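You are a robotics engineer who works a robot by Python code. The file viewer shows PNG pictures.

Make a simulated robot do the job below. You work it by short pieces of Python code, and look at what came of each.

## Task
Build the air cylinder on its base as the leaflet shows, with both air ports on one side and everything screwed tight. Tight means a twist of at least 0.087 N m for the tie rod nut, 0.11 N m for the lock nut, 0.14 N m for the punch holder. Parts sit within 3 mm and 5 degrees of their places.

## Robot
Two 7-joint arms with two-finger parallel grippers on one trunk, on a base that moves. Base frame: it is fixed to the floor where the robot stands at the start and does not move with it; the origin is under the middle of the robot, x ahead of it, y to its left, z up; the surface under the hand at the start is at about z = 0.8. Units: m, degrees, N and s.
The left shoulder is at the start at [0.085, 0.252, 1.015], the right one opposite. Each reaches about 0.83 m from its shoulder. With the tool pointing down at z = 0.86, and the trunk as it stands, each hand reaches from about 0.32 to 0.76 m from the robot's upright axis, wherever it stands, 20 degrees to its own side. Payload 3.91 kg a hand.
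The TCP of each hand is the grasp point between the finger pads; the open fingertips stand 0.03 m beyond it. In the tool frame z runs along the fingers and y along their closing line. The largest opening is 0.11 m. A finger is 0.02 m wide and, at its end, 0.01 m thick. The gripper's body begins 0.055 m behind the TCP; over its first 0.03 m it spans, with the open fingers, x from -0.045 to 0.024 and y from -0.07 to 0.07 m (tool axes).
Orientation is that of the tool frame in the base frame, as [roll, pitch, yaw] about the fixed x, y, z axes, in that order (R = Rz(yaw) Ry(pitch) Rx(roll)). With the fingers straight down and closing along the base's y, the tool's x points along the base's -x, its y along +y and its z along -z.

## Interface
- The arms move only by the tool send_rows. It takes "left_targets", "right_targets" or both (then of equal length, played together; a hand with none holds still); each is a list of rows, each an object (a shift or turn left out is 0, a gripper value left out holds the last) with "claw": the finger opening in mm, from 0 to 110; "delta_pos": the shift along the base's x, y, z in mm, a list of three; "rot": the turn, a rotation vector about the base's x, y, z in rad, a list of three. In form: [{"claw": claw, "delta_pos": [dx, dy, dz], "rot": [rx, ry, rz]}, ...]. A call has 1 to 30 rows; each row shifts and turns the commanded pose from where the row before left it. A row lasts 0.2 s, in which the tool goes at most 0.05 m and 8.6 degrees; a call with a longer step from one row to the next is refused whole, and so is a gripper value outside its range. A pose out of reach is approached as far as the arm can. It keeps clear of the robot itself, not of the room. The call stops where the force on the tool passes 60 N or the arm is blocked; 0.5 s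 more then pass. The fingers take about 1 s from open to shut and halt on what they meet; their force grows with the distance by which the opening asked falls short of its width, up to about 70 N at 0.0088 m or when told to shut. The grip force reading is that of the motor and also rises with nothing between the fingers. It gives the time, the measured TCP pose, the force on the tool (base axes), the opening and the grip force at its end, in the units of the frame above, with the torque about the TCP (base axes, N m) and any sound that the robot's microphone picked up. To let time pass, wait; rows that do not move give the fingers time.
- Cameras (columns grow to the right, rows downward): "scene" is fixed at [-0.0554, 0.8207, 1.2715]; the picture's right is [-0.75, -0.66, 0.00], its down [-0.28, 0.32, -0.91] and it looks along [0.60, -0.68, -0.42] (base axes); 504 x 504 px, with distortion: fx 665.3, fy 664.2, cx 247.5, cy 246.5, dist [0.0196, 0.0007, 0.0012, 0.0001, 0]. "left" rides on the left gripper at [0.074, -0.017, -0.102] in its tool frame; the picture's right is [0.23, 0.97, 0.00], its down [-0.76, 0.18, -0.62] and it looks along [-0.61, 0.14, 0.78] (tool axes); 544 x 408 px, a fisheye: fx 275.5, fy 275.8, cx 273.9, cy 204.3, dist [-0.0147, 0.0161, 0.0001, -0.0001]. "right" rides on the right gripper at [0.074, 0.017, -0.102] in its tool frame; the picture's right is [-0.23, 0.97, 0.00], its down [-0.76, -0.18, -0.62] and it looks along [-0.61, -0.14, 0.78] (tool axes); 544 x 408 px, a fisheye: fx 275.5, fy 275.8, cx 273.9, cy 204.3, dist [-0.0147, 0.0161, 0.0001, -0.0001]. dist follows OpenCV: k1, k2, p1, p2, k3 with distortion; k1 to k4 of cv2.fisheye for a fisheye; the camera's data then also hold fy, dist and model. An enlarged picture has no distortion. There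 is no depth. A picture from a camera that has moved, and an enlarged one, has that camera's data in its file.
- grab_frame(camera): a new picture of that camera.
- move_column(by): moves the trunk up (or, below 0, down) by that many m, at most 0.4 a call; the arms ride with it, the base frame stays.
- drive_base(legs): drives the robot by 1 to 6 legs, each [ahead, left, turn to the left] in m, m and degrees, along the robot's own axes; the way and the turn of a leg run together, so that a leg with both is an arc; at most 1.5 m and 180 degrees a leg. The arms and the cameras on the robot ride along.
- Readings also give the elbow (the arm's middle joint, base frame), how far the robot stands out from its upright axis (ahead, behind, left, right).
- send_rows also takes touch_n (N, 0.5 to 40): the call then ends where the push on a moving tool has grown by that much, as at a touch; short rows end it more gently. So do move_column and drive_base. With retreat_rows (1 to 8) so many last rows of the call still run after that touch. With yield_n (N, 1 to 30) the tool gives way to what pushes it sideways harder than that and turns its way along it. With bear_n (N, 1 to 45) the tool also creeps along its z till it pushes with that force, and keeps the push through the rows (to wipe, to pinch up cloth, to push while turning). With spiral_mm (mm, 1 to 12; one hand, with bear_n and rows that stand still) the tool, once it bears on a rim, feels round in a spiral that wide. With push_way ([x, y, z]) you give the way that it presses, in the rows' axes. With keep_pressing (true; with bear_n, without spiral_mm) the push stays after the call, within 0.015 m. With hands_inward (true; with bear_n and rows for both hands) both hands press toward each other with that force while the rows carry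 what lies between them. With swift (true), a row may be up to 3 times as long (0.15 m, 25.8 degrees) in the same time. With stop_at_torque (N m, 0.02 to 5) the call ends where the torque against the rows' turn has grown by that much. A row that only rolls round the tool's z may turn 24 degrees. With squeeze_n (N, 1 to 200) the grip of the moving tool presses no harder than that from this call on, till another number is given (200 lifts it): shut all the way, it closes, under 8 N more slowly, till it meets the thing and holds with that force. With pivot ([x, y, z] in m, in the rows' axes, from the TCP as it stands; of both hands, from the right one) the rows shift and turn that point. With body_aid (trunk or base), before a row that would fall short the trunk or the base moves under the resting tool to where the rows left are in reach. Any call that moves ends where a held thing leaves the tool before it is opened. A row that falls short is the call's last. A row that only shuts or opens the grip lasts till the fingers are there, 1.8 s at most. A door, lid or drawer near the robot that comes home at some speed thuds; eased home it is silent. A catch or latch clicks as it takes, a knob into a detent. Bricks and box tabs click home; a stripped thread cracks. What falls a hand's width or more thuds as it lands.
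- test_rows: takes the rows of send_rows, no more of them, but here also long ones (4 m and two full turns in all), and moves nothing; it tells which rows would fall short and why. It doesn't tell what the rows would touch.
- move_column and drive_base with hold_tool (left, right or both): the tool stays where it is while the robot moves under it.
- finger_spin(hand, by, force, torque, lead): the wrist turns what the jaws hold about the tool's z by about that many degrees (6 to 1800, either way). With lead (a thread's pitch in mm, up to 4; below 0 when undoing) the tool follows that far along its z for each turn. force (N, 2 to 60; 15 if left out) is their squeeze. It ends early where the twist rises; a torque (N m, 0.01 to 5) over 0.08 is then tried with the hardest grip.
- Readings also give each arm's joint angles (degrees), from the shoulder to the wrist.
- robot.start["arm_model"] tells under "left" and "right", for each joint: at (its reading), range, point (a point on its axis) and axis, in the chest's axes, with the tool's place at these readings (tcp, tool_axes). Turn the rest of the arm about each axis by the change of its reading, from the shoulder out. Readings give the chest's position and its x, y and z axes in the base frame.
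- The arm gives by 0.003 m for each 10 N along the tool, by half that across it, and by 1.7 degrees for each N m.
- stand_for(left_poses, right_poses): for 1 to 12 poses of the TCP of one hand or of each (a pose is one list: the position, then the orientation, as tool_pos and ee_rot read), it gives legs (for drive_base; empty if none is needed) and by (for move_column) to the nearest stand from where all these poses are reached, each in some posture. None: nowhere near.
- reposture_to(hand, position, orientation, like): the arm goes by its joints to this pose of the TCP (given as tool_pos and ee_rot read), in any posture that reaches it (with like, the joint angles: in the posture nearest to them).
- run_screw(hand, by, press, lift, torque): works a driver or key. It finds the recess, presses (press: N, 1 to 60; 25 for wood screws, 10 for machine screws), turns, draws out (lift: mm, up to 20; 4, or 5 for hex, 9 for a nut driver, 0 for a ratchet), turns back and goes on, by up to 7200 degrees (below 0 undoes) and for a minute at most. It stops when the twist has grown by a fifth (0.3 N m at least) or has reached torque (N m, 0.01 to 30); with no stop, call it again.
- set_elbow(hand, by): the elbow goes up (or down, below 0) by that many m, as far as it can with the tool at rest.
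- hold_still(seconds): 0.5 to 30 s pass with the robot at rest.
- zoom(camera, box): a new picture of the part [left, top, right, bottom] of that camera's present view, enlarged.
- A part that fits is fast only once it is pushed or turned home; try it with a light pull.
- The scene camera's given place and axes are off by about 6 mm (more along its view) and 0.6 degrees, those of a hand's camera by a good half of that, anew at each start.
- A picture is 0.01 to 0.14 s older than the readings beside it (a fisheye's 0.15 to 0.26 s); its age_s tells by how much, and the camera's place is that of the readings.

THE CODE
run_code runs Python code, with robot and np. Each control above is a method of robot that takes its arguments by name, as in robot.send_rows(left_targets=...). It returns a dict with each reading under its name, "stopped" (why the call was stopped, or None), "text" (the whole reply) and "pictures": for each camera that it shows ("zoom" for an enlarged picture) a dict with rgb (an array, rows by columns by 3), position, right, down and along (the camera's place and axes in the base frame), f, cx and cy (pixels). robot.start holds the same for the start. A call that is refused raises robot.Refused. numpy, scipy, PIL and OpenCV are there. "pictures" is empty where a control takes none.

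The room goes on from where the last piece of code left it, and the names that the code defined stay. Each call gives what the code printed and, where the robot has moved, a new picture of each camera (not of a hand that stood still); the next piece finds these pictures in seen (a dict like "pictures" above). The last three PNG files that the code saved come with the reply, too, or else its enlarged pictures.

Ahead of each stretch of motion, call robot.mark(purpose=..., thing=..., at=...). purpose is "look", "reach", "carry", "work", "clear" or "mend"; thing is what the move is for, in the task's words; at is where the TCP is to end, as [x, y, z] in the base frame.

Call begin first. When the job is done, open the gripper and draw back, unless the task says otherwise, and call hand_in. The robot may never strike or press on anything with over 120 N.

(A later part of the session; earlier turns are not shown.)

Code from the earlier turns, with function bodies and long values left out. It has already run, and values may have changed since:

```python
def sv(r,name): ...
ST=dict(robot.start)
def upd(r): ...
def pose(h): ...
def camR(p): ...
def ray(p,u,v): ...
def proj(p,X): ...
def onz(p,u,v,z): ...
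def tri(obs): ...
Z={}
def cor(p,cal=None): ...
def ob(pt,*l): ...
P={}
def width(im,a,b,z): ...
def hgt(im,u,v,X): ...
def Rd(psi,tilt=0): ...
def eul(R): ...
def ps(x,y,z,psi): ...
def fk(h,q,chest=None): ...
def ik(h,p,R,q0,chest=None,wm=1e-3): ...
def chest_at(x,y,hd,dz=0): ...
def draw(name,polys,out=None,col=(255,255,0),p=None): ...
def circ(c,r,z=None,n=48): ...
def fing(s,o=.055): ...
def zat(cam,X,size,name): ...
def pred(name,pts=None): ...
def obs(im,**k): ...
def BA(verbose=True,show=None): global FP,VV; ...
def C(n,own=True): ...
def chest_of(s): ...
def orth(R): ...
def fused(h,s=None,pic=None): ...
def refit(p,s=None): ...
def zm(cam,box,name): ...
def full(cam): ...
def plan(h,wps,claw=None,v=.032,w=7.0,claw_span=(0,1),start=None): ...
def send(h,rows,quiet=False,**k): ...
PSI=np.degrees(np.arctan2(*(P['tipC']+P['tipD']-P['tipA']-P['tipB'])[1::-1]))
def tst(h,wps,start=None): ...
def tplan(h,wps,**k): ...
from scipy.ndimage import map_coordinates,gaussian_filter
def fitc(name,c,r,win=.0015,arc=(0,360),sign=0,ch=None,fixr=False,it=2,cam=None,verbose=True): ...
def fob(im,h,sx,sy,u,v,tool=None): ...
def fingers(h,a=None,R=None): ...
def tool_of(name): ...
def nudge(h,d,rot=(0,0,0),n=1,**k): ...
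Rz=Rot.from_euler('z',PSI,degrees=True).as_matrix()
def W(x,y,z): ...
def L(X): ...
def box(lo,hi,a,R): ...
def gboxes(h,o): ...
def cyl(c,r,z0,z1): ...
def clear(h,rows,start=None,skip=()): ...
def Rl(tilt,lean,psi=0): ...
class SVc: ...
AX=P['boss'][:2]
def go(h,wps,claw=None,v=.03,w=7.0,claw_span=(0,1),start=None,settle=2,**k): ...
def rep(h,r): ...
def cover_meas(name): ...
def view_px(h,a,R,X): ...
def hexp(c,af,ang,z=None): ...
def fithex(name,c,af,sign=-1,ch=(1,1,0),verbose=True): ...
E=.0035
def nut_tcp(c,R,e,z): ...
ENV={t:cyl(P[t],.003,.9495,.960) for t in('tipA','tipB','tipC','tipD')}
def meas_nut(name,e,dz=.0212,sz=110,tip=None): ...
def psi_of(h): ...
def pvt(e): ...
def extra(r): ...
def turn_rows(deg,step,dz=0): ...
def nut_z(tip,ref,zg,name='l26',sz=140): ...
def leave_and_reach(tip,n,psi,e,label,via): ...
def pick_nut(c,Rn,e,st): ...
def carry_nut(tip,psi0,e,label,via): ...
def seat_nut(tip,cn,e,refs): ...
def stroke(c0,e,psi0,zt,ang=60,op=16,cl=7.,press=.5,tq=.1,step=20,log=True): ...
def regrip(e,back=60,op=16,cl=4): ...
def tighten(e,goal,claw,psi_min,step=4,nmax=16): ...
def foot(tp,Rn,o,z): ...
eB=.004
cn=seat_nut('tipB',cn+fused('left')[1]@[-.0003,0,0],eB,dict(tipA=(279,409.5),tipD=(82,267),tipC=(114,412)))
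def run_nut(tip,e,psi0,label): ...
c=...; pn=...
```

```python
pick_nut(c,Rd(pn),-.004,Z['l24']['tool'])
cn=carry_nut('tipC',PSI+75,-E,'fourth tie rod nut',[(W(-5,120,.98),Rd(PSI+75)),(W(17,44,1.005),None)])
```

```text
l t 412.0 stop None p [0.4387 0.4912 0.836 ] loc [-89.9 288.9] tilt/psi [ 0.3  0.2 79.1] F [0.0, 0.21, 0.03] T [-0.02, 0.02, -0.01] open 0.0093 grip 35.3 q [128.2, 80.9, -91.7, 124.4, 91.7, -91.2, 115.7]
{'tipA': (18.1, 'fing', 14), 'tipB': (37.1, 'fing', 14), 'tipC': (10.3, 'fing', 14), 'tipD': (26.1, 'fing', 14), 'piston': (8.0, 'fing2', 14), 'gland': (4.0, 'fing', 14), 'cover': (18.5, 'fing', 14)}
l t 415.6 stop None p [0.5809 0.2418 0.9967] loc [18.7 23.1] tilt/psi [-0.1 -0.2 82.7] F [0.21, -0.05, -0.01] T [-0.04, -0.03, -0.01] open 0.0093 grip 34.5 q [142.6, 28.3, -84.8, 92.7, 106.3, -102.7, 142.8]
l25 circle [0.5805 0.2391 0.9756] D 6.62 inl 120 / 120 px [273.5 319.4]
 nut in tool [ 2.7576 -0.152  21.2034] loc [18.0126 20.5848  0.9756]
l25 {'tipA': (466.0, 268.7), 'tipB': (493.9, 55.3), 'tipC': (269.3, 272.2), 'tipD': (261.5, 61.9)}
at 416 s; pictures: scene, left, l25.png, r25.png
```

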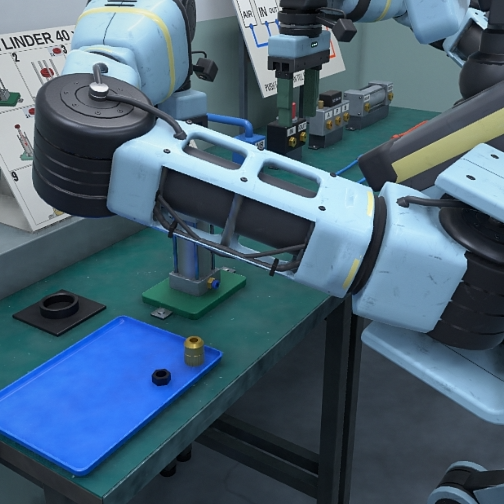

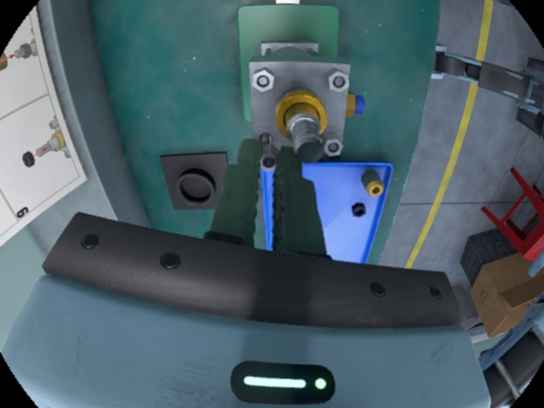

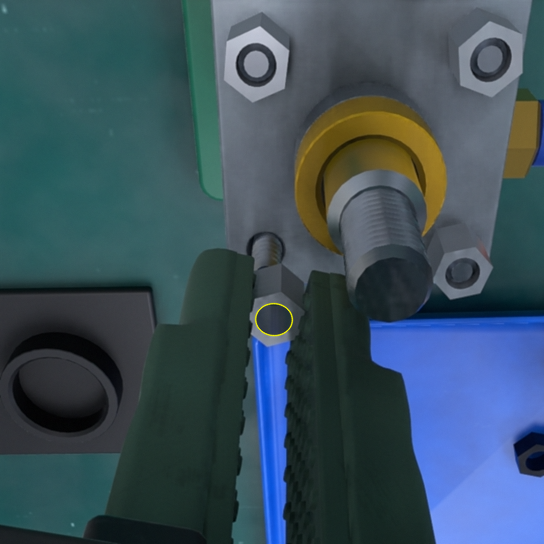

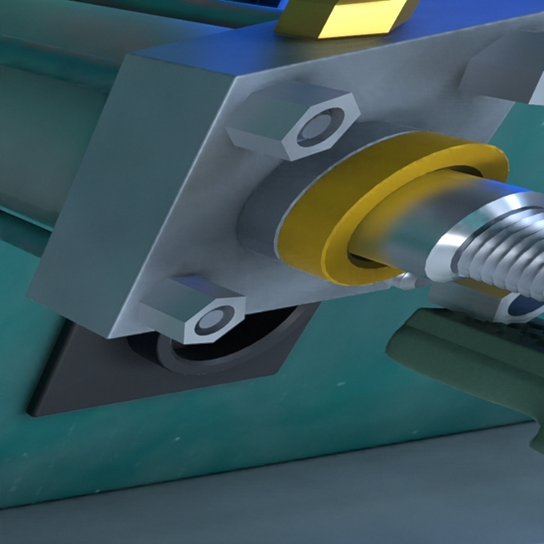

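```python
eC=-.0028
cn=seat_nut('tipC',cn,eC,dict(tipA=(461,272),tipD=(256.5,64),tipB=(490,59)))
```

```text
move [  1.8479  -0.8124 -15.6849]
l t 418.4 stop stopped in row 11 (left hand): the force on the tool changed by as much as was asked; the commanded pose now lies on the row's line, as far along as the tool got p [0.5831 0.2411 0.9866] loc [20.9 22.2] tilt/psi [ 0.1 -0.2 82.7] F [-0.1, 0.2, 0.0] T [0.03, 0.02, 0.01] open 0.0093 grip 34.9 q [141.5, 28.3, -85.1, 92.9, 105.5, -102.0, 142.7]
   >> stopped in row 11 (left hand): the force on the tool changed by as much as was asked; the commanded pose now lies on the row's line, as far along as the tool got
l25 circle [0.5828 0.2379 0.9658] D 6.57 inl 113 / 120 px [273.4 315.6]
 nut in tool [ 2.7875 -0.1789 21.1998] loc [20.1114 19.0677  0.9658]
l25 {'tipA': (485.5, 296.2), 'tipB': (518.6, 76.9), 'tipC': (279.4, 300.2), 'tipD': (272.8, 84.1)}
at 418 s; pictures: scene, left, l25.png
```

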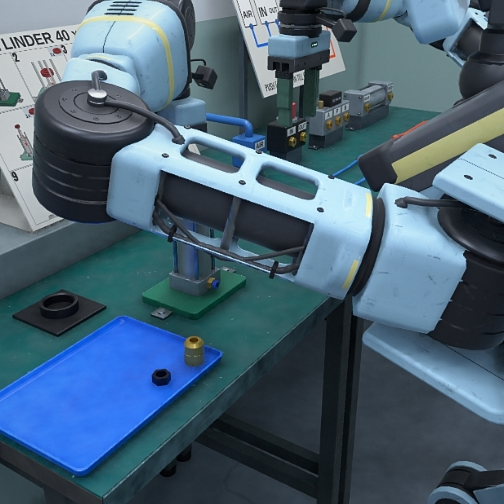

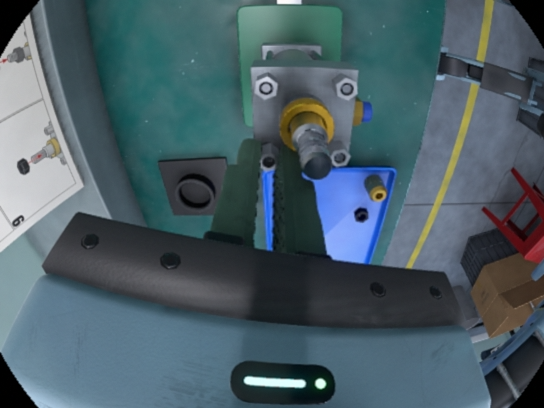

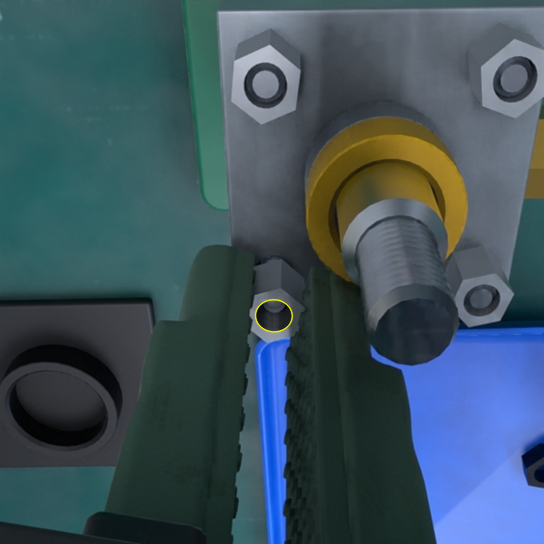

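```python
print(run_nut('tipC',eC,PSI+75,'fourth tie rod nut'))
zat('left',P['tipC'],80,'l26');c,r_,uv=fitc('l26',P['tipC']+[0,0,.001],.0033,sign=1,ch=[1,1,0],win=.0016);fithex('l26',c,.01,sign=0);
```

```text
l t 419.4 stop None p [0.5835 0.2395 0.9866] loc [21.1 20.5] tilt/psi [ 0.3 -0.2 22.3] F [-3.3, 1.2, 1.2] T [0.04, 0.04, -0.01] open 0.0093 grip 34.7 q [141.1, 27.6, -84.2, 92.2, 104.9, -102.7, 82.4]
422.9 22.8 [18.6182 19.8276  0.9854] F [-1.8, 0.2, 0.0] [-3.4, 2.2, 1.8] Tz -0.02 op 0.0094 0.0094  
437.0 22.4 [18.6979 19.3161  0.9846] F [-1.5, -0.8, -0.4] [-3.7, 0.7, 0.6] Tz 0.0 op 0.0095 0.0095  
450.6 22.4 [18.1351 18.8774  0.9845] F [0.7, 0.2, -0.8] [-4.1, -0.6, -1.2] Tz 0.04 op 0.0095 0.0095  
463.8 22.6 [18.7053 18.7334  0.983 ] F [-1.8, -0.2, 0.0] [-1.3, 1.1, 0.4] Tz -0.01 op 0.0092 0.0091  
476.4 22.4 [19.3537 19.6249  0.9828] F [2.2, -0.1, -0.1] [4.1, 1.0, -0.4] Tz 0.0 op 0.0091 0.0091  
488.8 22.5 [19.7491 19.9346  0.9818] F [-0.6, 1.1, -0.2] [1.5, -0.4, 0.0] Tz 0.01 op 0.0091 0.0091  
491.9 22.5 [19.0253 19.318   0.9835] F [0.7, -0.3, 0.1] [0.4, 4.0, 3.3] Tz -0.01 op 0.0091 0.0091  
495.1 22.4 [18.6529 19.3453  0.9831] F [1.4, -1.5, 0.5] [-1.1, 2.4, 1.7] Tz -0.03 op 0.0091 0.0091  
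l t 497.5 stop None p [0.5822 0.2402 0.9814] loc [19.8 21.4] tilt/psi [-0.1 -0.3 82.5] F [0.27, 0.0, 0.04] T [-0.08, 0.1, -0.04] open 0.0088 grip 45.6 q [145.5, 28.5, -90.3, 93.3, 108.3, -98.4, 141.7]
  tight 78.1 [-0.01, -0.05, 0.01] [-0.7, -0.9, -0.8] 0.0088 46.3 
  tight 73.0 [0.16, 0.0, 0.04] [0.0, 2.6, 0.1] 0.0088 46.2 
  tight 67.8 [-0.05, -0.07, 0.1] [0.3, 3.1, -0.9] 0.0088 46.5 
  tight 62.9 [0.06, 0.08, 0.16] [-0.9, 0.6, -0.1] 0.0088 46.6 
  tight 58.1 [-0.07, -0.05, 0.19] [0.8, 1.8, 0.2] 0.0088 46.7 
True
l26 circle [0.5818 0.2374 0.9609] D 6.63 inl 120 / 120 px [270.6 283.9]
l26 hex [0.5818 0.2374 0.9609] flat normal 27.1 score 6.1
at 501 s; pictures: scene, left, l26.png
```

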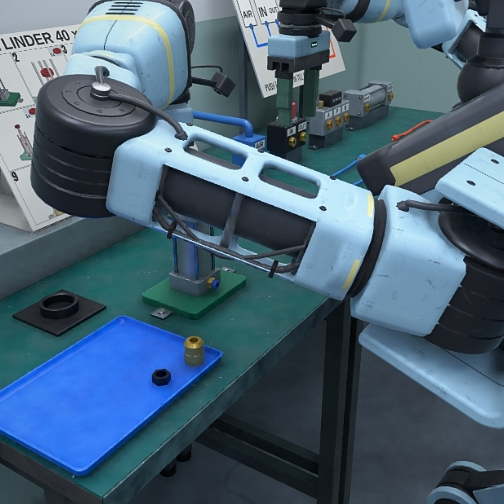

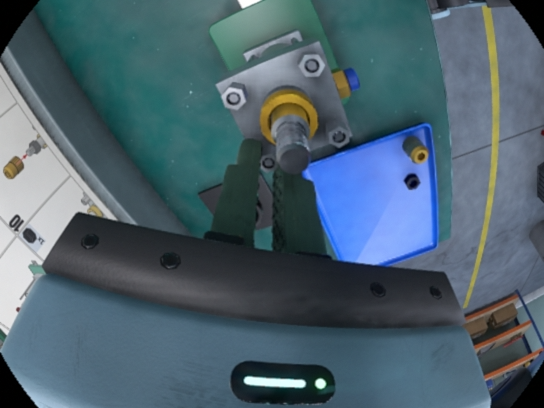

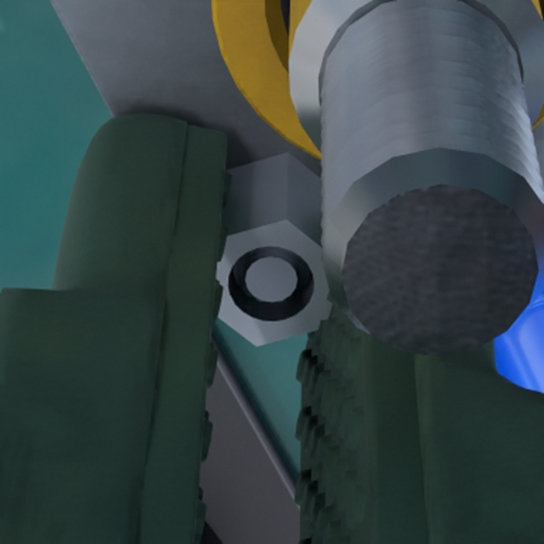

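```python
r=send('left',turn_rows(-4,2)+[{}],pivot=pvt(eC))
LK=P['lock'];PH=P['punch'];print(LK,PH)
draw('r3_a',foot(LK,Rd(52.7),.03,.8123)+foot(PH,Rd(97.4),.036,.8163),out='a');draw('l2_a',foot(LK,Rd(52.7),.03,.8123)+foot(PH,Rd(52.4),.036,.8163),out='b')
print('rim',tri([(C('l_a'),370,96),(C('r_a'),274,163),(C('s_a'),409,265)]))
```

```text
l t 501.9 stop None p [0.5833 0.2401 0.9815] loc [20.9 21.2] tilt/psi [-0.3 -0.5 53.9] F [2.0, 1.8, 0.4] T [-0.06, -0.04, 0.17] open 0.0088 grip 46.6 q [143.6, 28.5, -87.7, 93.5, 106.5, -99.9, 113.8]
[0.4396 0.3981 0.8135] [0.4388 0.3448 0.8339]
rim (array([0.4169, 0.3188, 0.81  ]), [np.float64(0.76), np.float64(1.19), np.float64(0.46)])
at 502 s; pictures: scene, left, a.png, b.png
```

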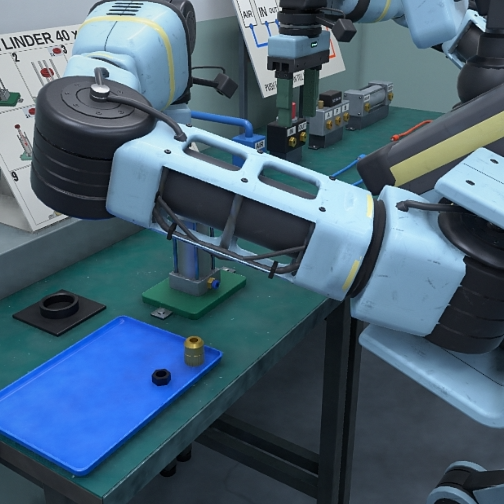

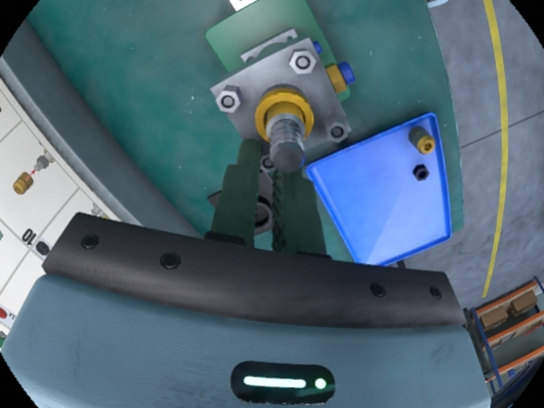

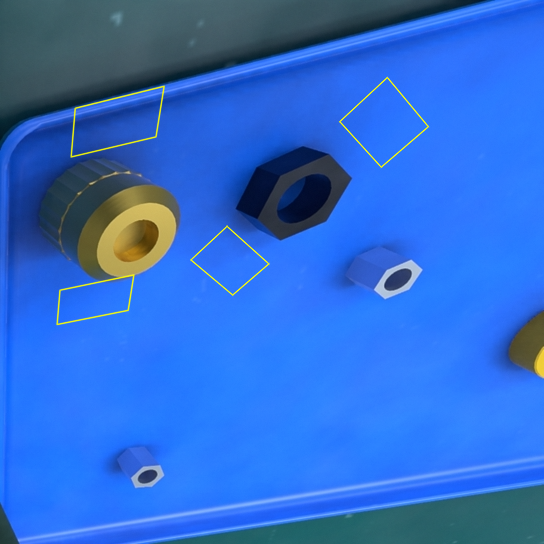

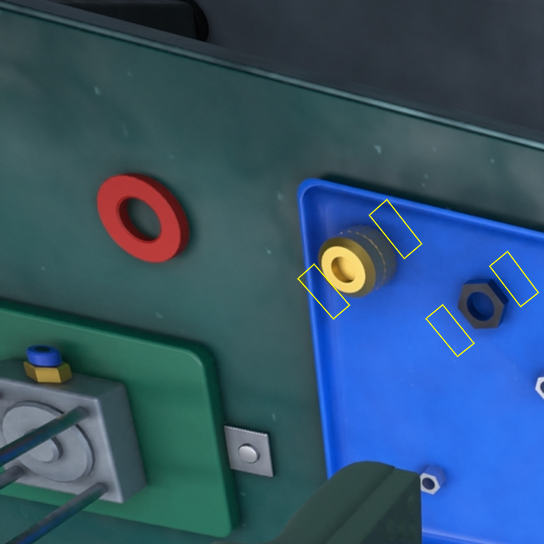

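```python
a,R=fused('left')
robot.mark(purpose='clear',thing='fourth tie rod nut',at=list(a+[0,0,.022]))
send('left',[dict(claw=17)],quiet=True);ENV['tipC']=cyl(P['tipC'],.0058,.9495,.962);ENV['punch']=cyl(PH,.0125,.803,.834)
Rn=Rd(52.7);tp=np.r_[LK[:2],.8358]
wps=[(a+[0,0,.022],R),(W(10,70,1.0),Rn),(tp+[0,0,.07],Rn),(tp+[0,0,.024],Rn)]
print(clear('left',plan('left',wps,claw=30,claw_span=(.4,.9))))
robot.mark(purpose='reach',thing='lock nut',at=list(tp))
go('left',wps,claw=30,claw_span=(.4,.9),v=.028)
zat('left',LK,90,'l28');c,an=fithex('l28',LK,.019,sign=1,ch=(-1,0,1));draw('l28',[hexp(c,.019,an)])
zat('scene',[*AX,.965],84,'s28');
```

```text
{'tipA': (14.3, 'fing', 0), 'tipC': (2.6, 'fing', 0), 'tipD': (14.8, 'fing', 0), 'piston': (11.9, 'fing2', 0), 'gland': (7.7, 'fing', 0), 'cover': (5.2, 'fing', 0), 'punch': (20.9, 'fing', 11)}
l t 505.8 stop None p [0.4398 0.398  0.8601] loc [-100.9  196.3] tilt/psi [ 0.3 -0.2 53. ] F [0.12, -0.1, -0.38] T [0.02, -0.02, 0.02] open 0.03 grip 0.1 q [133.3, 68.9, -91.4, 131.4, 96.2, -93.0, 108.7]
l28 hex [0.4395 0.3974 0.8135] flat normal 22.7 score 8.8
at 506 s; pictures: scene, left, l28.png, s28.png
```

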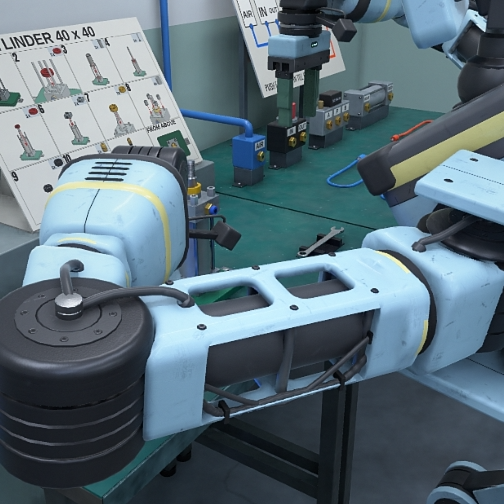

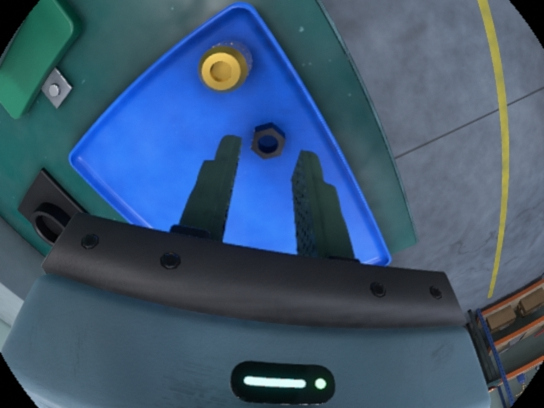

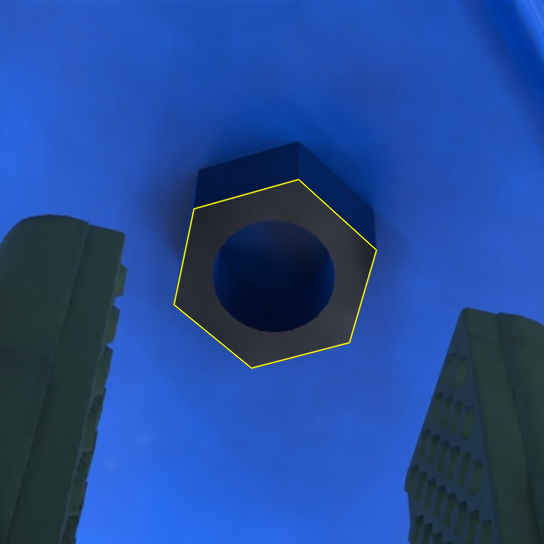

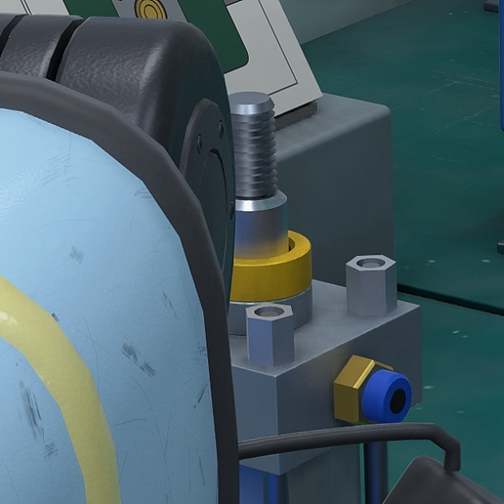

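```python
cc=C('l25');off=np.mean([onz(cc,*uv,P[t][2])-P[t] for t,uv in dict(tipD=(265.5,84.5),tipB=(514,77.5),tipA=(480.5,297.5)).items()],0)
ct,_,_=fitc('l25',[*AX,1.0022]+off,.005,win=.001,fixr=True);RT=ct-off;print('rod top',L(RT))
go('left',[([*c[:2],.8358],Rd(an+30))],v=.02,start=Z['l28']['tool'],settle=1,quiet=True)
send('left',[dict(claw=14.5)])
a,R=fused('left');Ra=Rd(PSI+75)
robot.mark(purpose='carry',thing='lock nut',at=[*RT[:2],1.03])
go('left',[(a+[0.002,0,.035],R),(W(-50,110,1.0),Rd(72)),(W(-12,25,1.047),Ra),([*RT[:2],1.041],None)],v=.028)
def meas_lock(dz=.0222):
    a,R=fused('left');zat('left',a+R@[0,0,.05],150,'l29');a,R=Z['l29']['tool']
    cn,_,_=fitc('l29',a+R@[0,0,dz],.0064,win=.0015);print('in tool',1000*R.T@(cn-a),L(cn));pred('l29',['tipA','tipB','tipC','tipD']);draw('l29',[circ(cn,.0064)]);return cn
cn=meas_lock()
```

```text
l25 circle [0.566  0.2171 1.0022] D 10.0 inl 102 / 120 px [413.8 332.6]
rod top [-0.137   0.5295  1.0022]
l t 507.5 stop None p [0.4408 0.397  0.8354] loc [-100.1  195.2] tilt/psi [-0.2 -0.  52.5] F [-0.36, -0.23, -0.2] T [0.0, 0.06, -0.03] open 0.0182 grip 29.2 q [132.3, 69.0, -95.2, 131.7, 92.8, -89.2, 108.2]
l t 510.8 stop None p [0.5642 0.2183 1.0423] loc [-0.8  2.1] tilt/psi [ 0.  -0.3 82.5] F [0.41, -0.07, -0.24] T [0.01, 0.03, 0.0] open 0.0182 grip 29.1 q [151.4, 24.9, -87.6, 90.1, 114.2, -103.2, 144.0]
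l29 circle [0.5642 0.2187 1.0202] D 12.68 inl 99 / 120 px [269.7 375.6]
in tool [-0.4743 -0.0566 22.2022] [-0.8064  2.3969  1.0202]
l29 {'tipA': (359.6, 297.7), 'tipB': (363.2, 121.6), 'tipC': (190.8, 301.8), 'tipD': (172.7, 127.9)}
at 511 s; pictures: scene, left, l29.png
```

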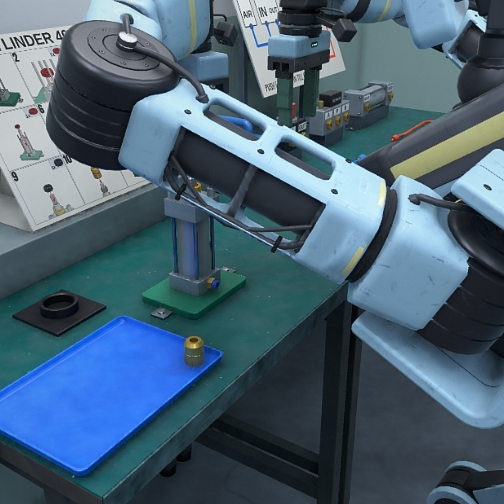

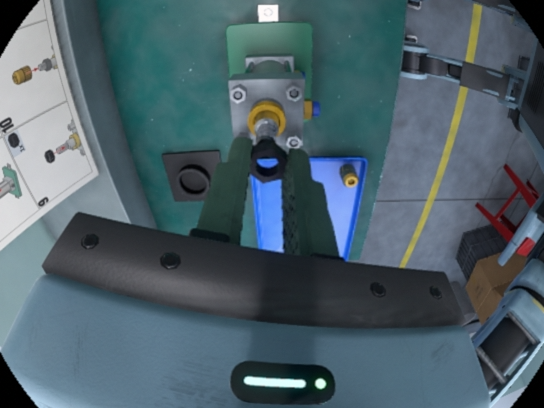

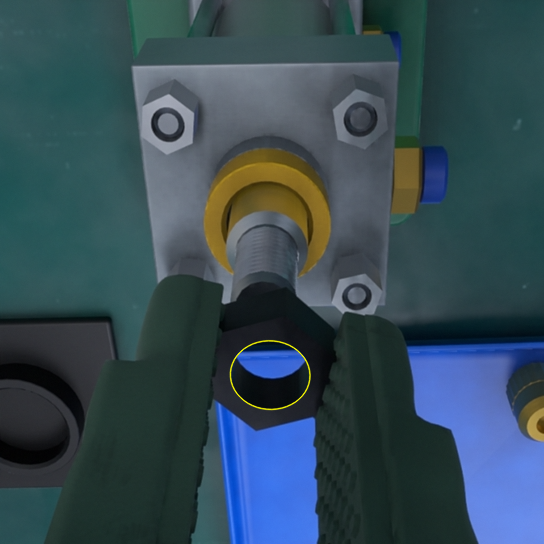

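```python
def offs(name,refs): return np.mean([onz(C(name),*uv,P[t][2])-P[t] for t,uv in refs.items()],0)
off=offs('l29',dict(tipA=(356.5,295.5),tipB=(360.5,118.5),tipD=(168,123.5)));d=RT+off-cn;print(1000*Rz.T@d)
rows=[dict(delta_pos=[d[0]*1000,d[1]*1000,-3.5],rot=[0,float(np.radians(.2)),0])]+[dict(delta_pos=[0,0,-1.5])]*18
r=send('left',rows,touch_n=5)
cn=meas_lock();zat('right',[*AX,.98],70,'r29');
```

```text
[  1.3615  -2.5401 -18.0225]
l t 514.7 stop stopped in row 17 (left hand): the force on the tool changed by as much as was asked; the commanded pose now lies on the row's line, as far along as the tool got p [0.5667 0.2163 1.0186] loc [ 1.3 -0.3] tilt/psi [ 0.4 -0.1 82.4] F [-2.1, 3.3, 0.5] T [0.09, 0.04, 0.01] open 0.0182 grip 28.9 q [149.0, 25.2, -88.2, 91.8, 112.6, -101.2, 144.7]
   >> stopped in row 17 (left hand): the force on the tool changed by as much as was asked; the commanded pose now lies on the row's line, as far along as the tool got
l29 circle [0.5663 0.2161 0.9962] D 11.9 inl 63 / 120 px [273.6 374.6]
in tool [-0.2427 -0.0764 22.1996] [ 0.9634 -0.3897  0.9962]
l29 {'tipA': (377.2, 362.5), 'tipB': (383.3, 177.3), 'tipC': (192.7, 367.3), 'tipD': (172.5, 184.5)}
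at 515 s; pictures: scene, left, l29.png, r29.png
```

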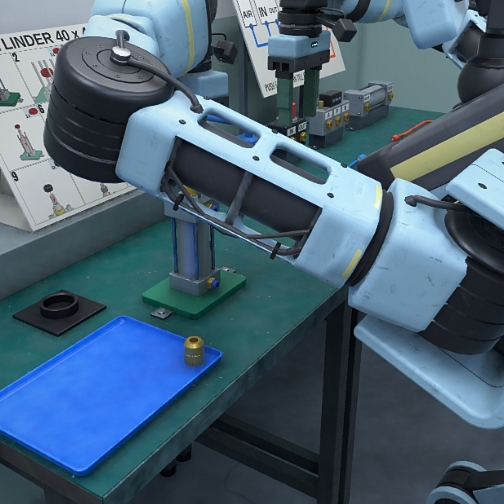

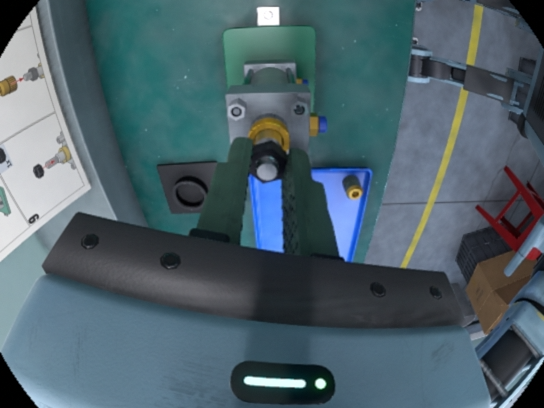

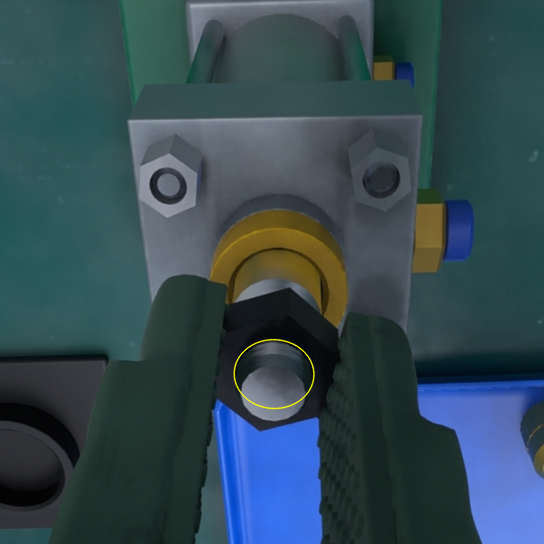

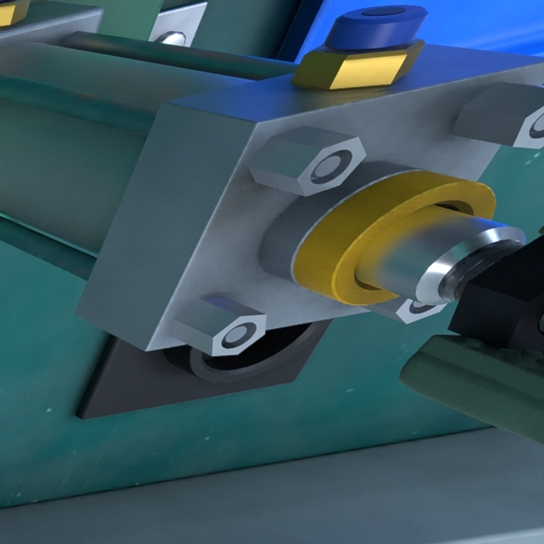

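```python
robot.mark(purpose='work',thing='lock nut',at=[*RT[:2],1.012])
print(robot.test_rows(left_targets=turn_rows(-180,8,-1.5))['text'])
rows=turn_rows(-180,22.5,-1.8);rows[0]=dict(rows[0],delta_pos=[-.4,.6,-.6])
r=send('left',rows,stop_at_torque=.12)
if not r['stopped']:
    r=stroke(RT,0,PSI+75,1.0172,ang=180,op=28,cl=15,press=1.2,tq=.12,step=22.5)
    send('left',[{},{}])
zat('right',[*AX,.98],70,'r30');zat('left',[*AX,.99],110,'l30');
```

```text
every row is in reach
l t 516.7 stop None p [0.5653 0.2158 1.0177] loc [-0.1 -0.6] tilt/psi [  0.3   0.4 -97.8] F [-0.7, 3.7, 3.6] T [0.03, -0.02, -0.02] open 0.0182 grip 29.0 q [145.5, 25.2, -83.3, 92.7, 109.2, -104.2, -33.8]
519.8 119.9 [-1.7887 -0.9849  1.0179] F [0.6, -0.4, 1.1] [-0.8, 0.1, 0.9] Tz 0.0 op 0.0282 0.0282 ['left hand out of reach, approached as far as the arm can: row 8 (row 8: joint 6, 7 at its end (1 is at the shoulder); short by 0.002 m and 15.0 degrees)'] ['left hand out of reach, approached as far as the arm can: row 1 (row 1: joint 6, 7 at its end (1 is at the shoulder); short by 0.001 m and 22.0 degrees)']
l t 520.3 stop None p [0.5638 0.2153 1.0175] loc [-1.7 -0.9] tilt/psi [  0.2   0.1 119.9] F [0.02, -0.11, 0.06] T [-0.04, -0.02, -0.01] open 0.0282 grip 0.1 q [133.6, 22.7, -67.2, 93.0, 100.4, -115.3, -172.6]
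at 520 s; pictures: scene, left, r30.png, l30.png
```

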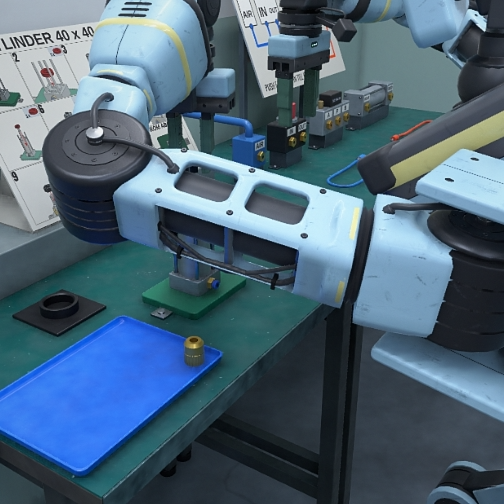

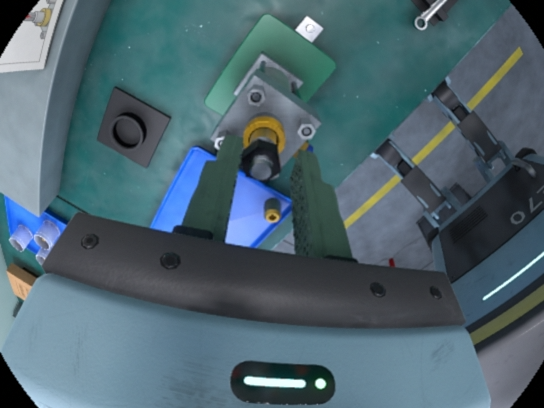

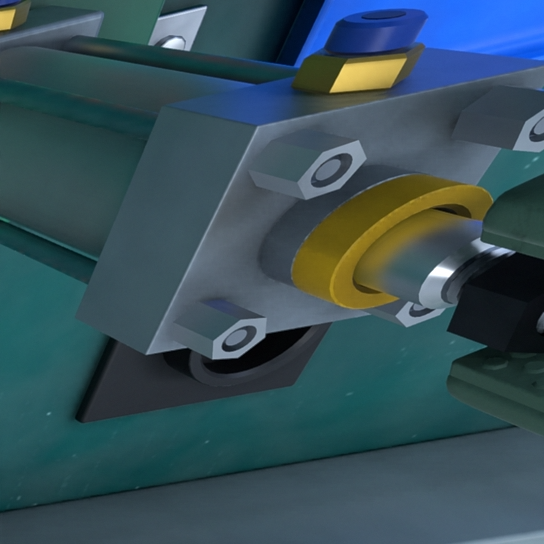

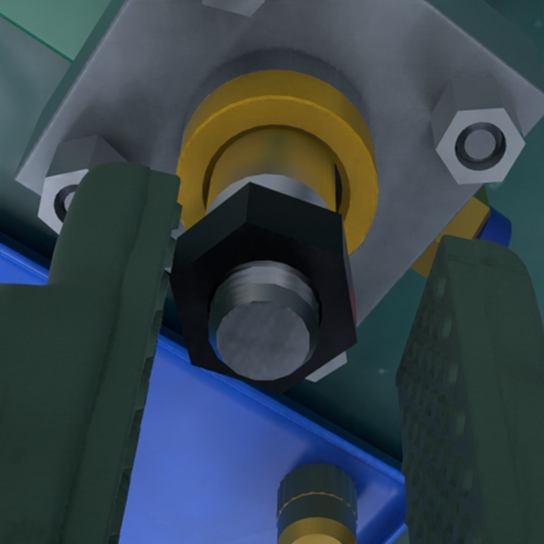

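```python
robot.mark(purpose='mend',thing='lock nut',at=[*RT[:2],1.0175])
a,R=fused('left');d=(np.r_[RT[:2],1.0175]-a)*1000
rows=turn_rows(322.5,23.1);rows[0]=dict(rows[0],delta_pos=[float(x) for x in d])
r=send('left',rows+[{},{}])
zat('left',[*AX,.99],130,'l30');pred('l30',['tipA','tipB','tipC','tipD'])
```

```text
Traceback (most recent call last):
  File "code105", line 5, in <module>
    r=send('left',rows+[{},{}])
  File "code25", line 59, in send
    r=upd(robot.send_rows(**{h+'_targets':rows[i:i+30]},**k))
          ~~~~~~~~~~~~~~~^^^^^^^^^^^^^^^^^^^^^^^^^^^^^^^^^^^
Refused: row 1 steps farther than a row can; nothing moved
at 520 s; pictures: scene
```

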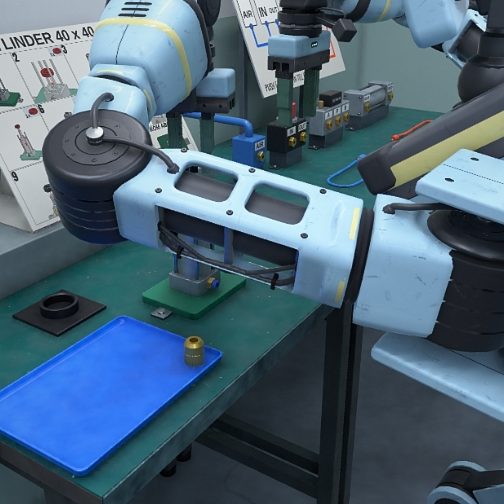

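```python
rows=[dict(delta_pos=[float(x) for x in d],rot=[0,0,float(np.radians(7.5))])]+turn_rows(315,22.5)
r=send('left',rows+[{},{}])
zat('left',[*AX,.99],130,'l30');pred('l30',['tipA','tipB','tipC','tipD'])
```

```text
l t 524.0 stop None p [0.5638 0.2173 1.0161] loc [-1.4  1.1] tilt/psi [ 0.4  0.  82.9] F [0.07, -0.2, 0.12] T [-0.03, 0.02, -0.01] open 0.0282 grip 0.0 q [157.6, 25.2, -100.2, 92.7, 119.6, -93.2, 141.6]
l30 {'tipA': (398.3, 294.9), 'tipB': (405.9, 68.0), 'tipC': (172.7, 299.3), 'tipD': (147.5, 74.8)}
at 524 s; pictures: scene, left, l30.png
```

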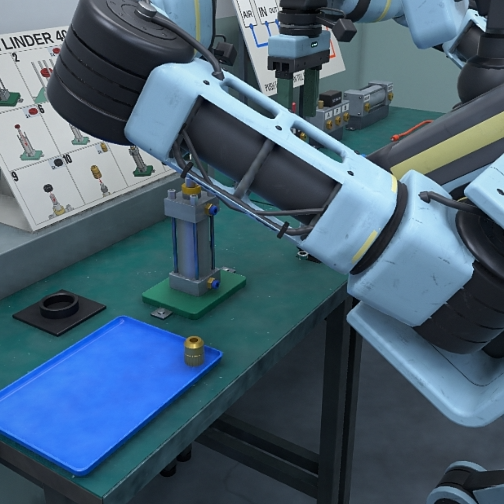

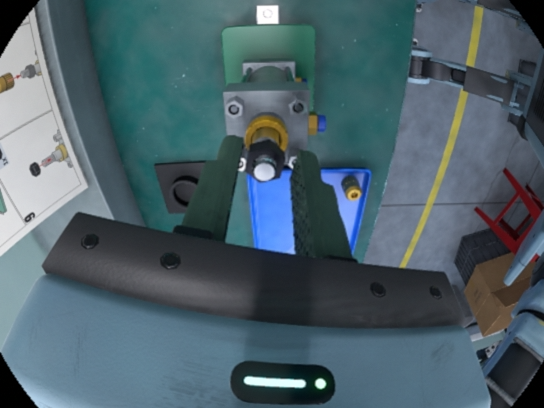

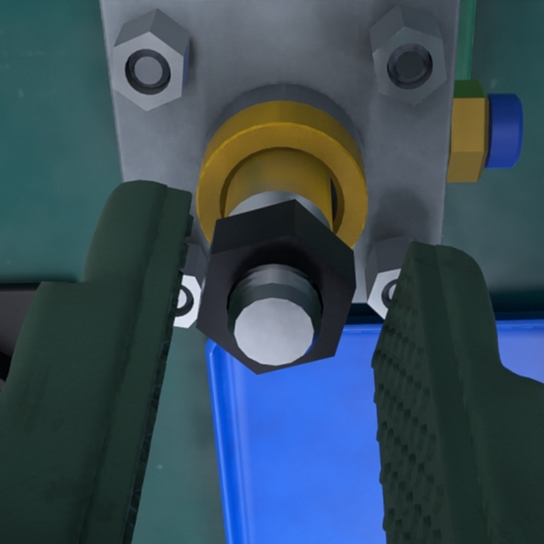

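```python
def lock_z(name,top,corner):
    c=onz(C(name),*top,1.0022);zz=np.arange(.985,1.002,.00005)
    e=[abs(np.linalg.norm((onz(C(name),*corner,z)-c)[:2])-.01097) for z in zz];return round(zz[np.argmin(e)],4)
print(lock_z('l29',(273,393.5),(261,431)),lock_z('l30',(273.5,331),(258,374.5)))
def stroke2(zt,psi0=PSI+75,ang=180,op=28,cl=15,press=1.0,tq=.12,turn=True):
    a,R=fused('left');F=np.array(ST['left_contact_force']);err=(np.r_[RT[:2],zt]-a)*1000
    c=np.clip(F[:2]*.04+.3*err[:2],-.7,.7);dz=np.clip(.6*err[2],-1.5,1.5)
    back=(psi0-psi_of('left')+10)%360-10
    if abs(back-ang)<1.0: back=ang
    rows=turn_rows(back,23);n=len(rows)
    rows=[dict(r,delta_pos=[float(c[0]/n),float(c[1]/n),float((press+dz)/n)]) for r in rows]
    r1=send('left',[dict(claw=op)]+rows+[{},dict(claw=cl)],quiet=True)
    assert not r1['stopped'] and not extra(r1),extra(r1)
    F1=r1['left_contact_force']
    if not turn: return r1
    r=send('left',turn_rows(-ang,22.5,-press),stop_at_torque=tq,quiet=True)
    print(r['time'],round(psi_of('left'),1),L(fused('left')[0]).round(4),'F',F1,r['left_contact_force'],'Tz',r['left_ft_torque'][2],'op',r1['left_opening'],r['left_opening'],r['left_grip_force'],extra(r) or '')
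    return r
robot.mark(purpose='work',thing='lock nut',at=[*RT[:2],1.013])
send('left',[dict(delta_pos=[.8,-.3,.5]),dict(claw=15)])
r=send('left',turn_rows(-180,22.5,-1.2),stop_at_torque=.12)
if not r['stopped']: r=stroke2(1.0155)
send('left',[{}],quiet=True)
zat('right',[*AX,.98],70,'r30');zat('left',[*AX,.99],110,'l31');zat('scene',[*AX,.975],84,'s31');
```

```text
0.9969 0.9963
l t 524.6 stop None p [0.5653 0.217  1.017 ] loc [0.  0.6] tilt/psi [ 0.4 -0.  82.9] F [0.8, 0.5, -0.2] T [-0.03, 0.0, 0.01] open 0.0184 grip 22.1 q [157.6, 25.0, -100.2, 92.3, 119.7, -93.4, 141.5]
l t 526.7 stop None p [0.5649 0.2173 1.0163] loc [-0.3  0.9] tilt/psi [  0.4   0.1 -97.6] F [0.6, 0.5, -0.8] T [-0.03, 0.0, 0.04] open 0.0183 grip 22.0 q [144.2, 25.6, -81.9, 93.2, 108.3, -104.7, -33.2]
531.9 -97.3 [-0.0852  0.7883  1.0167] F [-1.3, 0.2, 0.4] [-0.4, -0.1, 0.3] Tz 0.02 op 0.0183 0.0182 26.9
at 532 s; pictures: scene, left, r30.png, l31.png, s31.png
```

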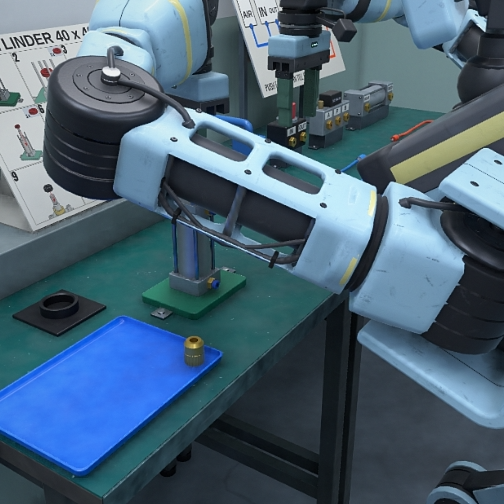

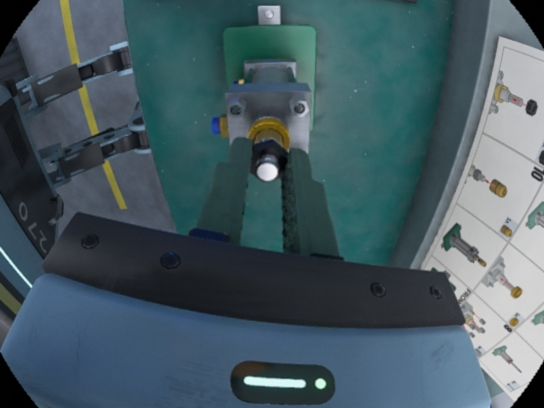

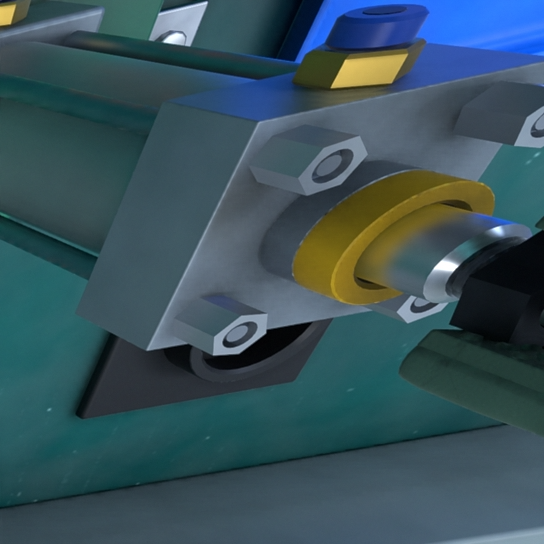

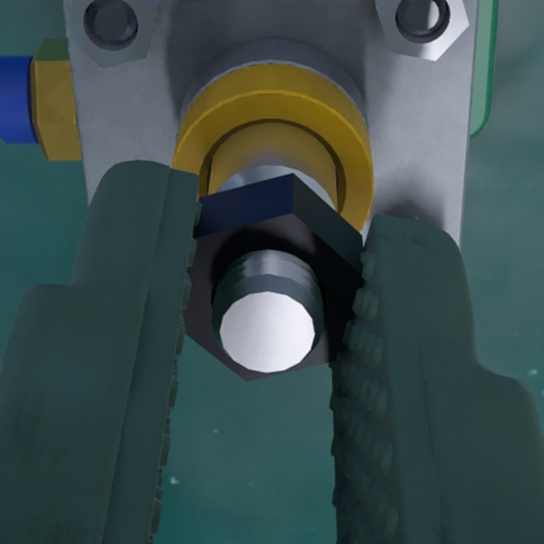

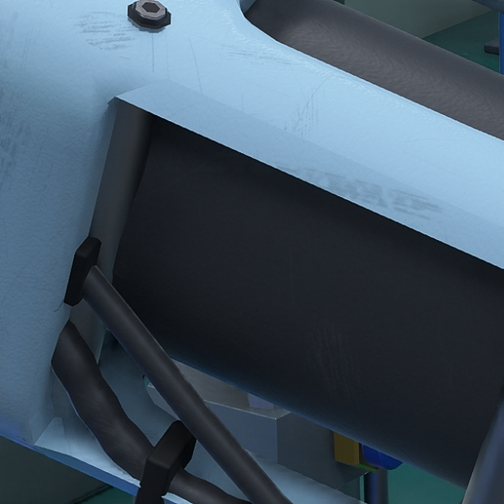

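```python
print(lock_z('l31',(267,332),(247,380.5)))
for zt in(1.0145,1.0138):
    r=stroke2(zt,press=1.5)
    if r['stopped']: break
send('left',[{}],quiet=True)
zat('right',[*AX,.98],70,'r30');zat('left',[*AX,.99],110,'l31');
```

```text
0.9957
537.4 -97.3 [-0.7686 -0.2816  1.0156] F [0.0, 0.3, 0.0] [0.5, 0.8, 1.9] Tz -0.01 op 0.0182 0.0183 26.5 
542.7 -97.7 [-0.6691  0.0387  1.0146] F [0.5, -0.3, 0.1] [-1.0, -0.5, 2.9] Tz 0.08 op 0.0184 0.0179 27.4
at 543 s; pictures: scene, r30.png, l31.png
```

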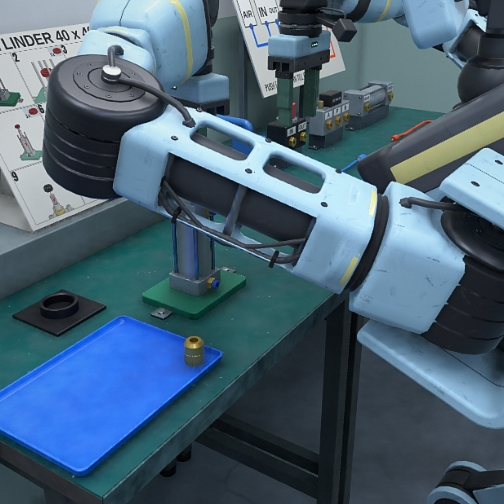

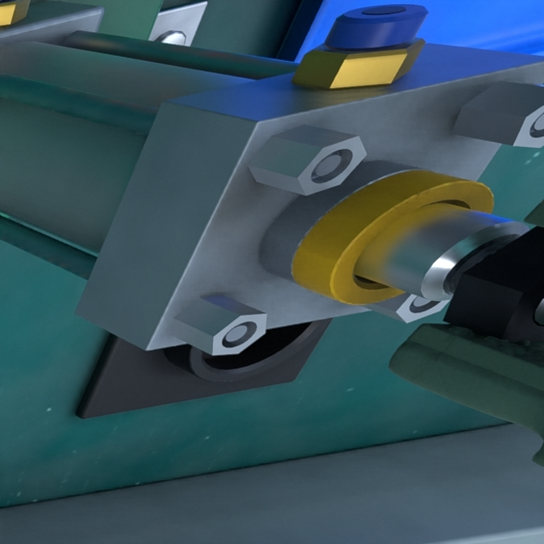

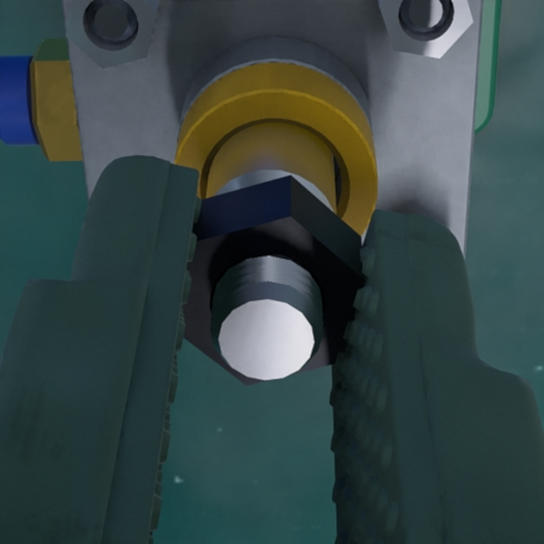

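```python
print(lock_z('l31',(266.5,339),(246,384.5)))
def facet(name,uv,r=.005):
    p=C(name);c,r,_=fitc(name,onz(p,*uv,1.0022),r,win=.0005,verbose=False);im=gaussian_filter(p['rgb'].astype(float).sum(2),.8)
    an=np.radians(np.arange(0,360,1.));t=np.linspace(-.0003,.0003,41);rr=[]
    for a in an:
        uv=proj(p,np.c_[c[0]+(r+t)*np.cos(a),c[1]+(r+t)*np.sin(a),np.full(41,c[2])]);g=abs(np.gradient(map_coordinates(im,[uv[:,1],uv[:,0]],order=3)))**2
        rr.append((g*t).sum()/g.sum())
    rr=np.array(rr);F=np.fft.fft(rr-rr.mean());k=8+np.argmax(abs(F[8:30]))
    print(name,'sides',k,'amp',(abs(F[12:20])/180*1e6).round(0),'phase',round((-np.degrees(np.angle(F[k]))/k)%(360/k),1))
zat('left',[*AX,1.0022],50,'l32')
facet('l25',(413.8,332.6));facet('l29',(273,393.5));facet('l30',(273.5,331));facet('l31',(266.5,339))
```

```text
0.9951
l25 sides 16 amp [ 5. 14.  3. 11. 39.  6. 10.  3.] phase 7.5
l29 sides 16 amp [ 6.  4.  3.  5. 30.  2.  2.  1.] phase 7.7
l30 sides 16 amp [ 2.  1.  1.  2. 34.  1.  1.  2.] phase 8.5
l31 sides 16 amp [ 1.  0.  0.  1. 36.  1.  1.  1.] phase 3.0
at 543 s; pictures: l32.png
```

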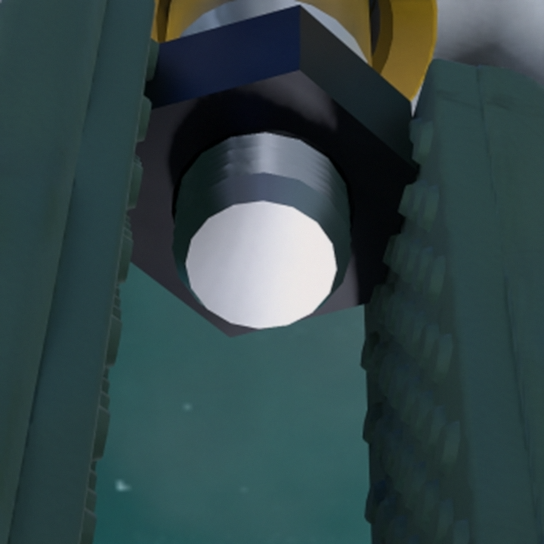

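```python
def stroke3(zt,psi0=PSI+75,ang=180,op=28,cl=13,press=5.,lead=.6,tq=.12,pre=0):
    a,R=fused('left');F=np.array(ST['left_contact_force']);err=(np.r_[RT[:2],zt]-a)*1000
    c=np.clip(F[:2]*.04+.3*err[:2],-.7,.7);dz=np.clip(.6*err[2],-1.5,1.5)
    back=(psi0-psi_of('left')+10)%360-10
    if abs(back-ang)<1.0: back=ang
    rows=turn_rows(back,23);n=len(rows)
    rows=[dict(r,delta_pos=[float(c[0]/n),float(c[1]/n),float(dz/n)]) for r in rows]
    r1=send('left',([dict(delta_pos=[0,0,pre])] if pre else [])+[dict(claw=op)]+rows+[{},dict(claw=cl),dict(delta_pos=[0,0,-press])],quiet=True)
    assert not r1['stopped'] and not extra(r1),extra(r1)
    F1=r1['left_contact_force']
    r=send('left',turn_rows(-ang,22.5,-lead)+[{}],stop_at_torque=tq,quiet=True)
    print(r['time'],round(psi_of('left'),1),L(fused('left')[0]).round(4),'F',F1,r['left_contact_force'],'Tz',r['left_ft_torque'][2],'op',r1['left_opening'],r['left_opening'],r['left_grip_force'],extra(r) or '')
    return r
def rodtop(name='l31'):
    zat('left',[*AX,.999],70,name);c,_,uv=fitc(name,RT,.005,win=.0015,fixr=True,verbose=False);facet(name,uv);return uv
r=stroke3(1.014);uv=rodtop()
if not r['stopped']: r=stroke3(1.0135,pre=5);uv=rodtop('l32')
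print(uv);zat('right',[*AX,.98],70,'r30');
```

```text
548.5 -97.4 [-0.4122 -0.227   1.0144] F [2.7, -1.3, 10.2] [2.1, -1.6, 11.9] Tz -0.01 op 0.0178 0.0181 41.0 
l31 sides 16 amp [ 1.  1.  1.  1. 38.  0.  1.  1.] phase 1.7
554.2 -97.1 [-0.2     0.7577  1.0114] F [1.6, 1.3, 9.1] [1.6, -0.4, 7.7] Tz 0.05 op 0.0181 0.0181 41.3 
l32 sides 16 amp [ 1.  1.  1.  1. 38.  1.  1.  1.] phase 22.0
[266.9258 296.7077]
at 554 s; pictures: scene, left, l31.png, l32.png, r30.png
```

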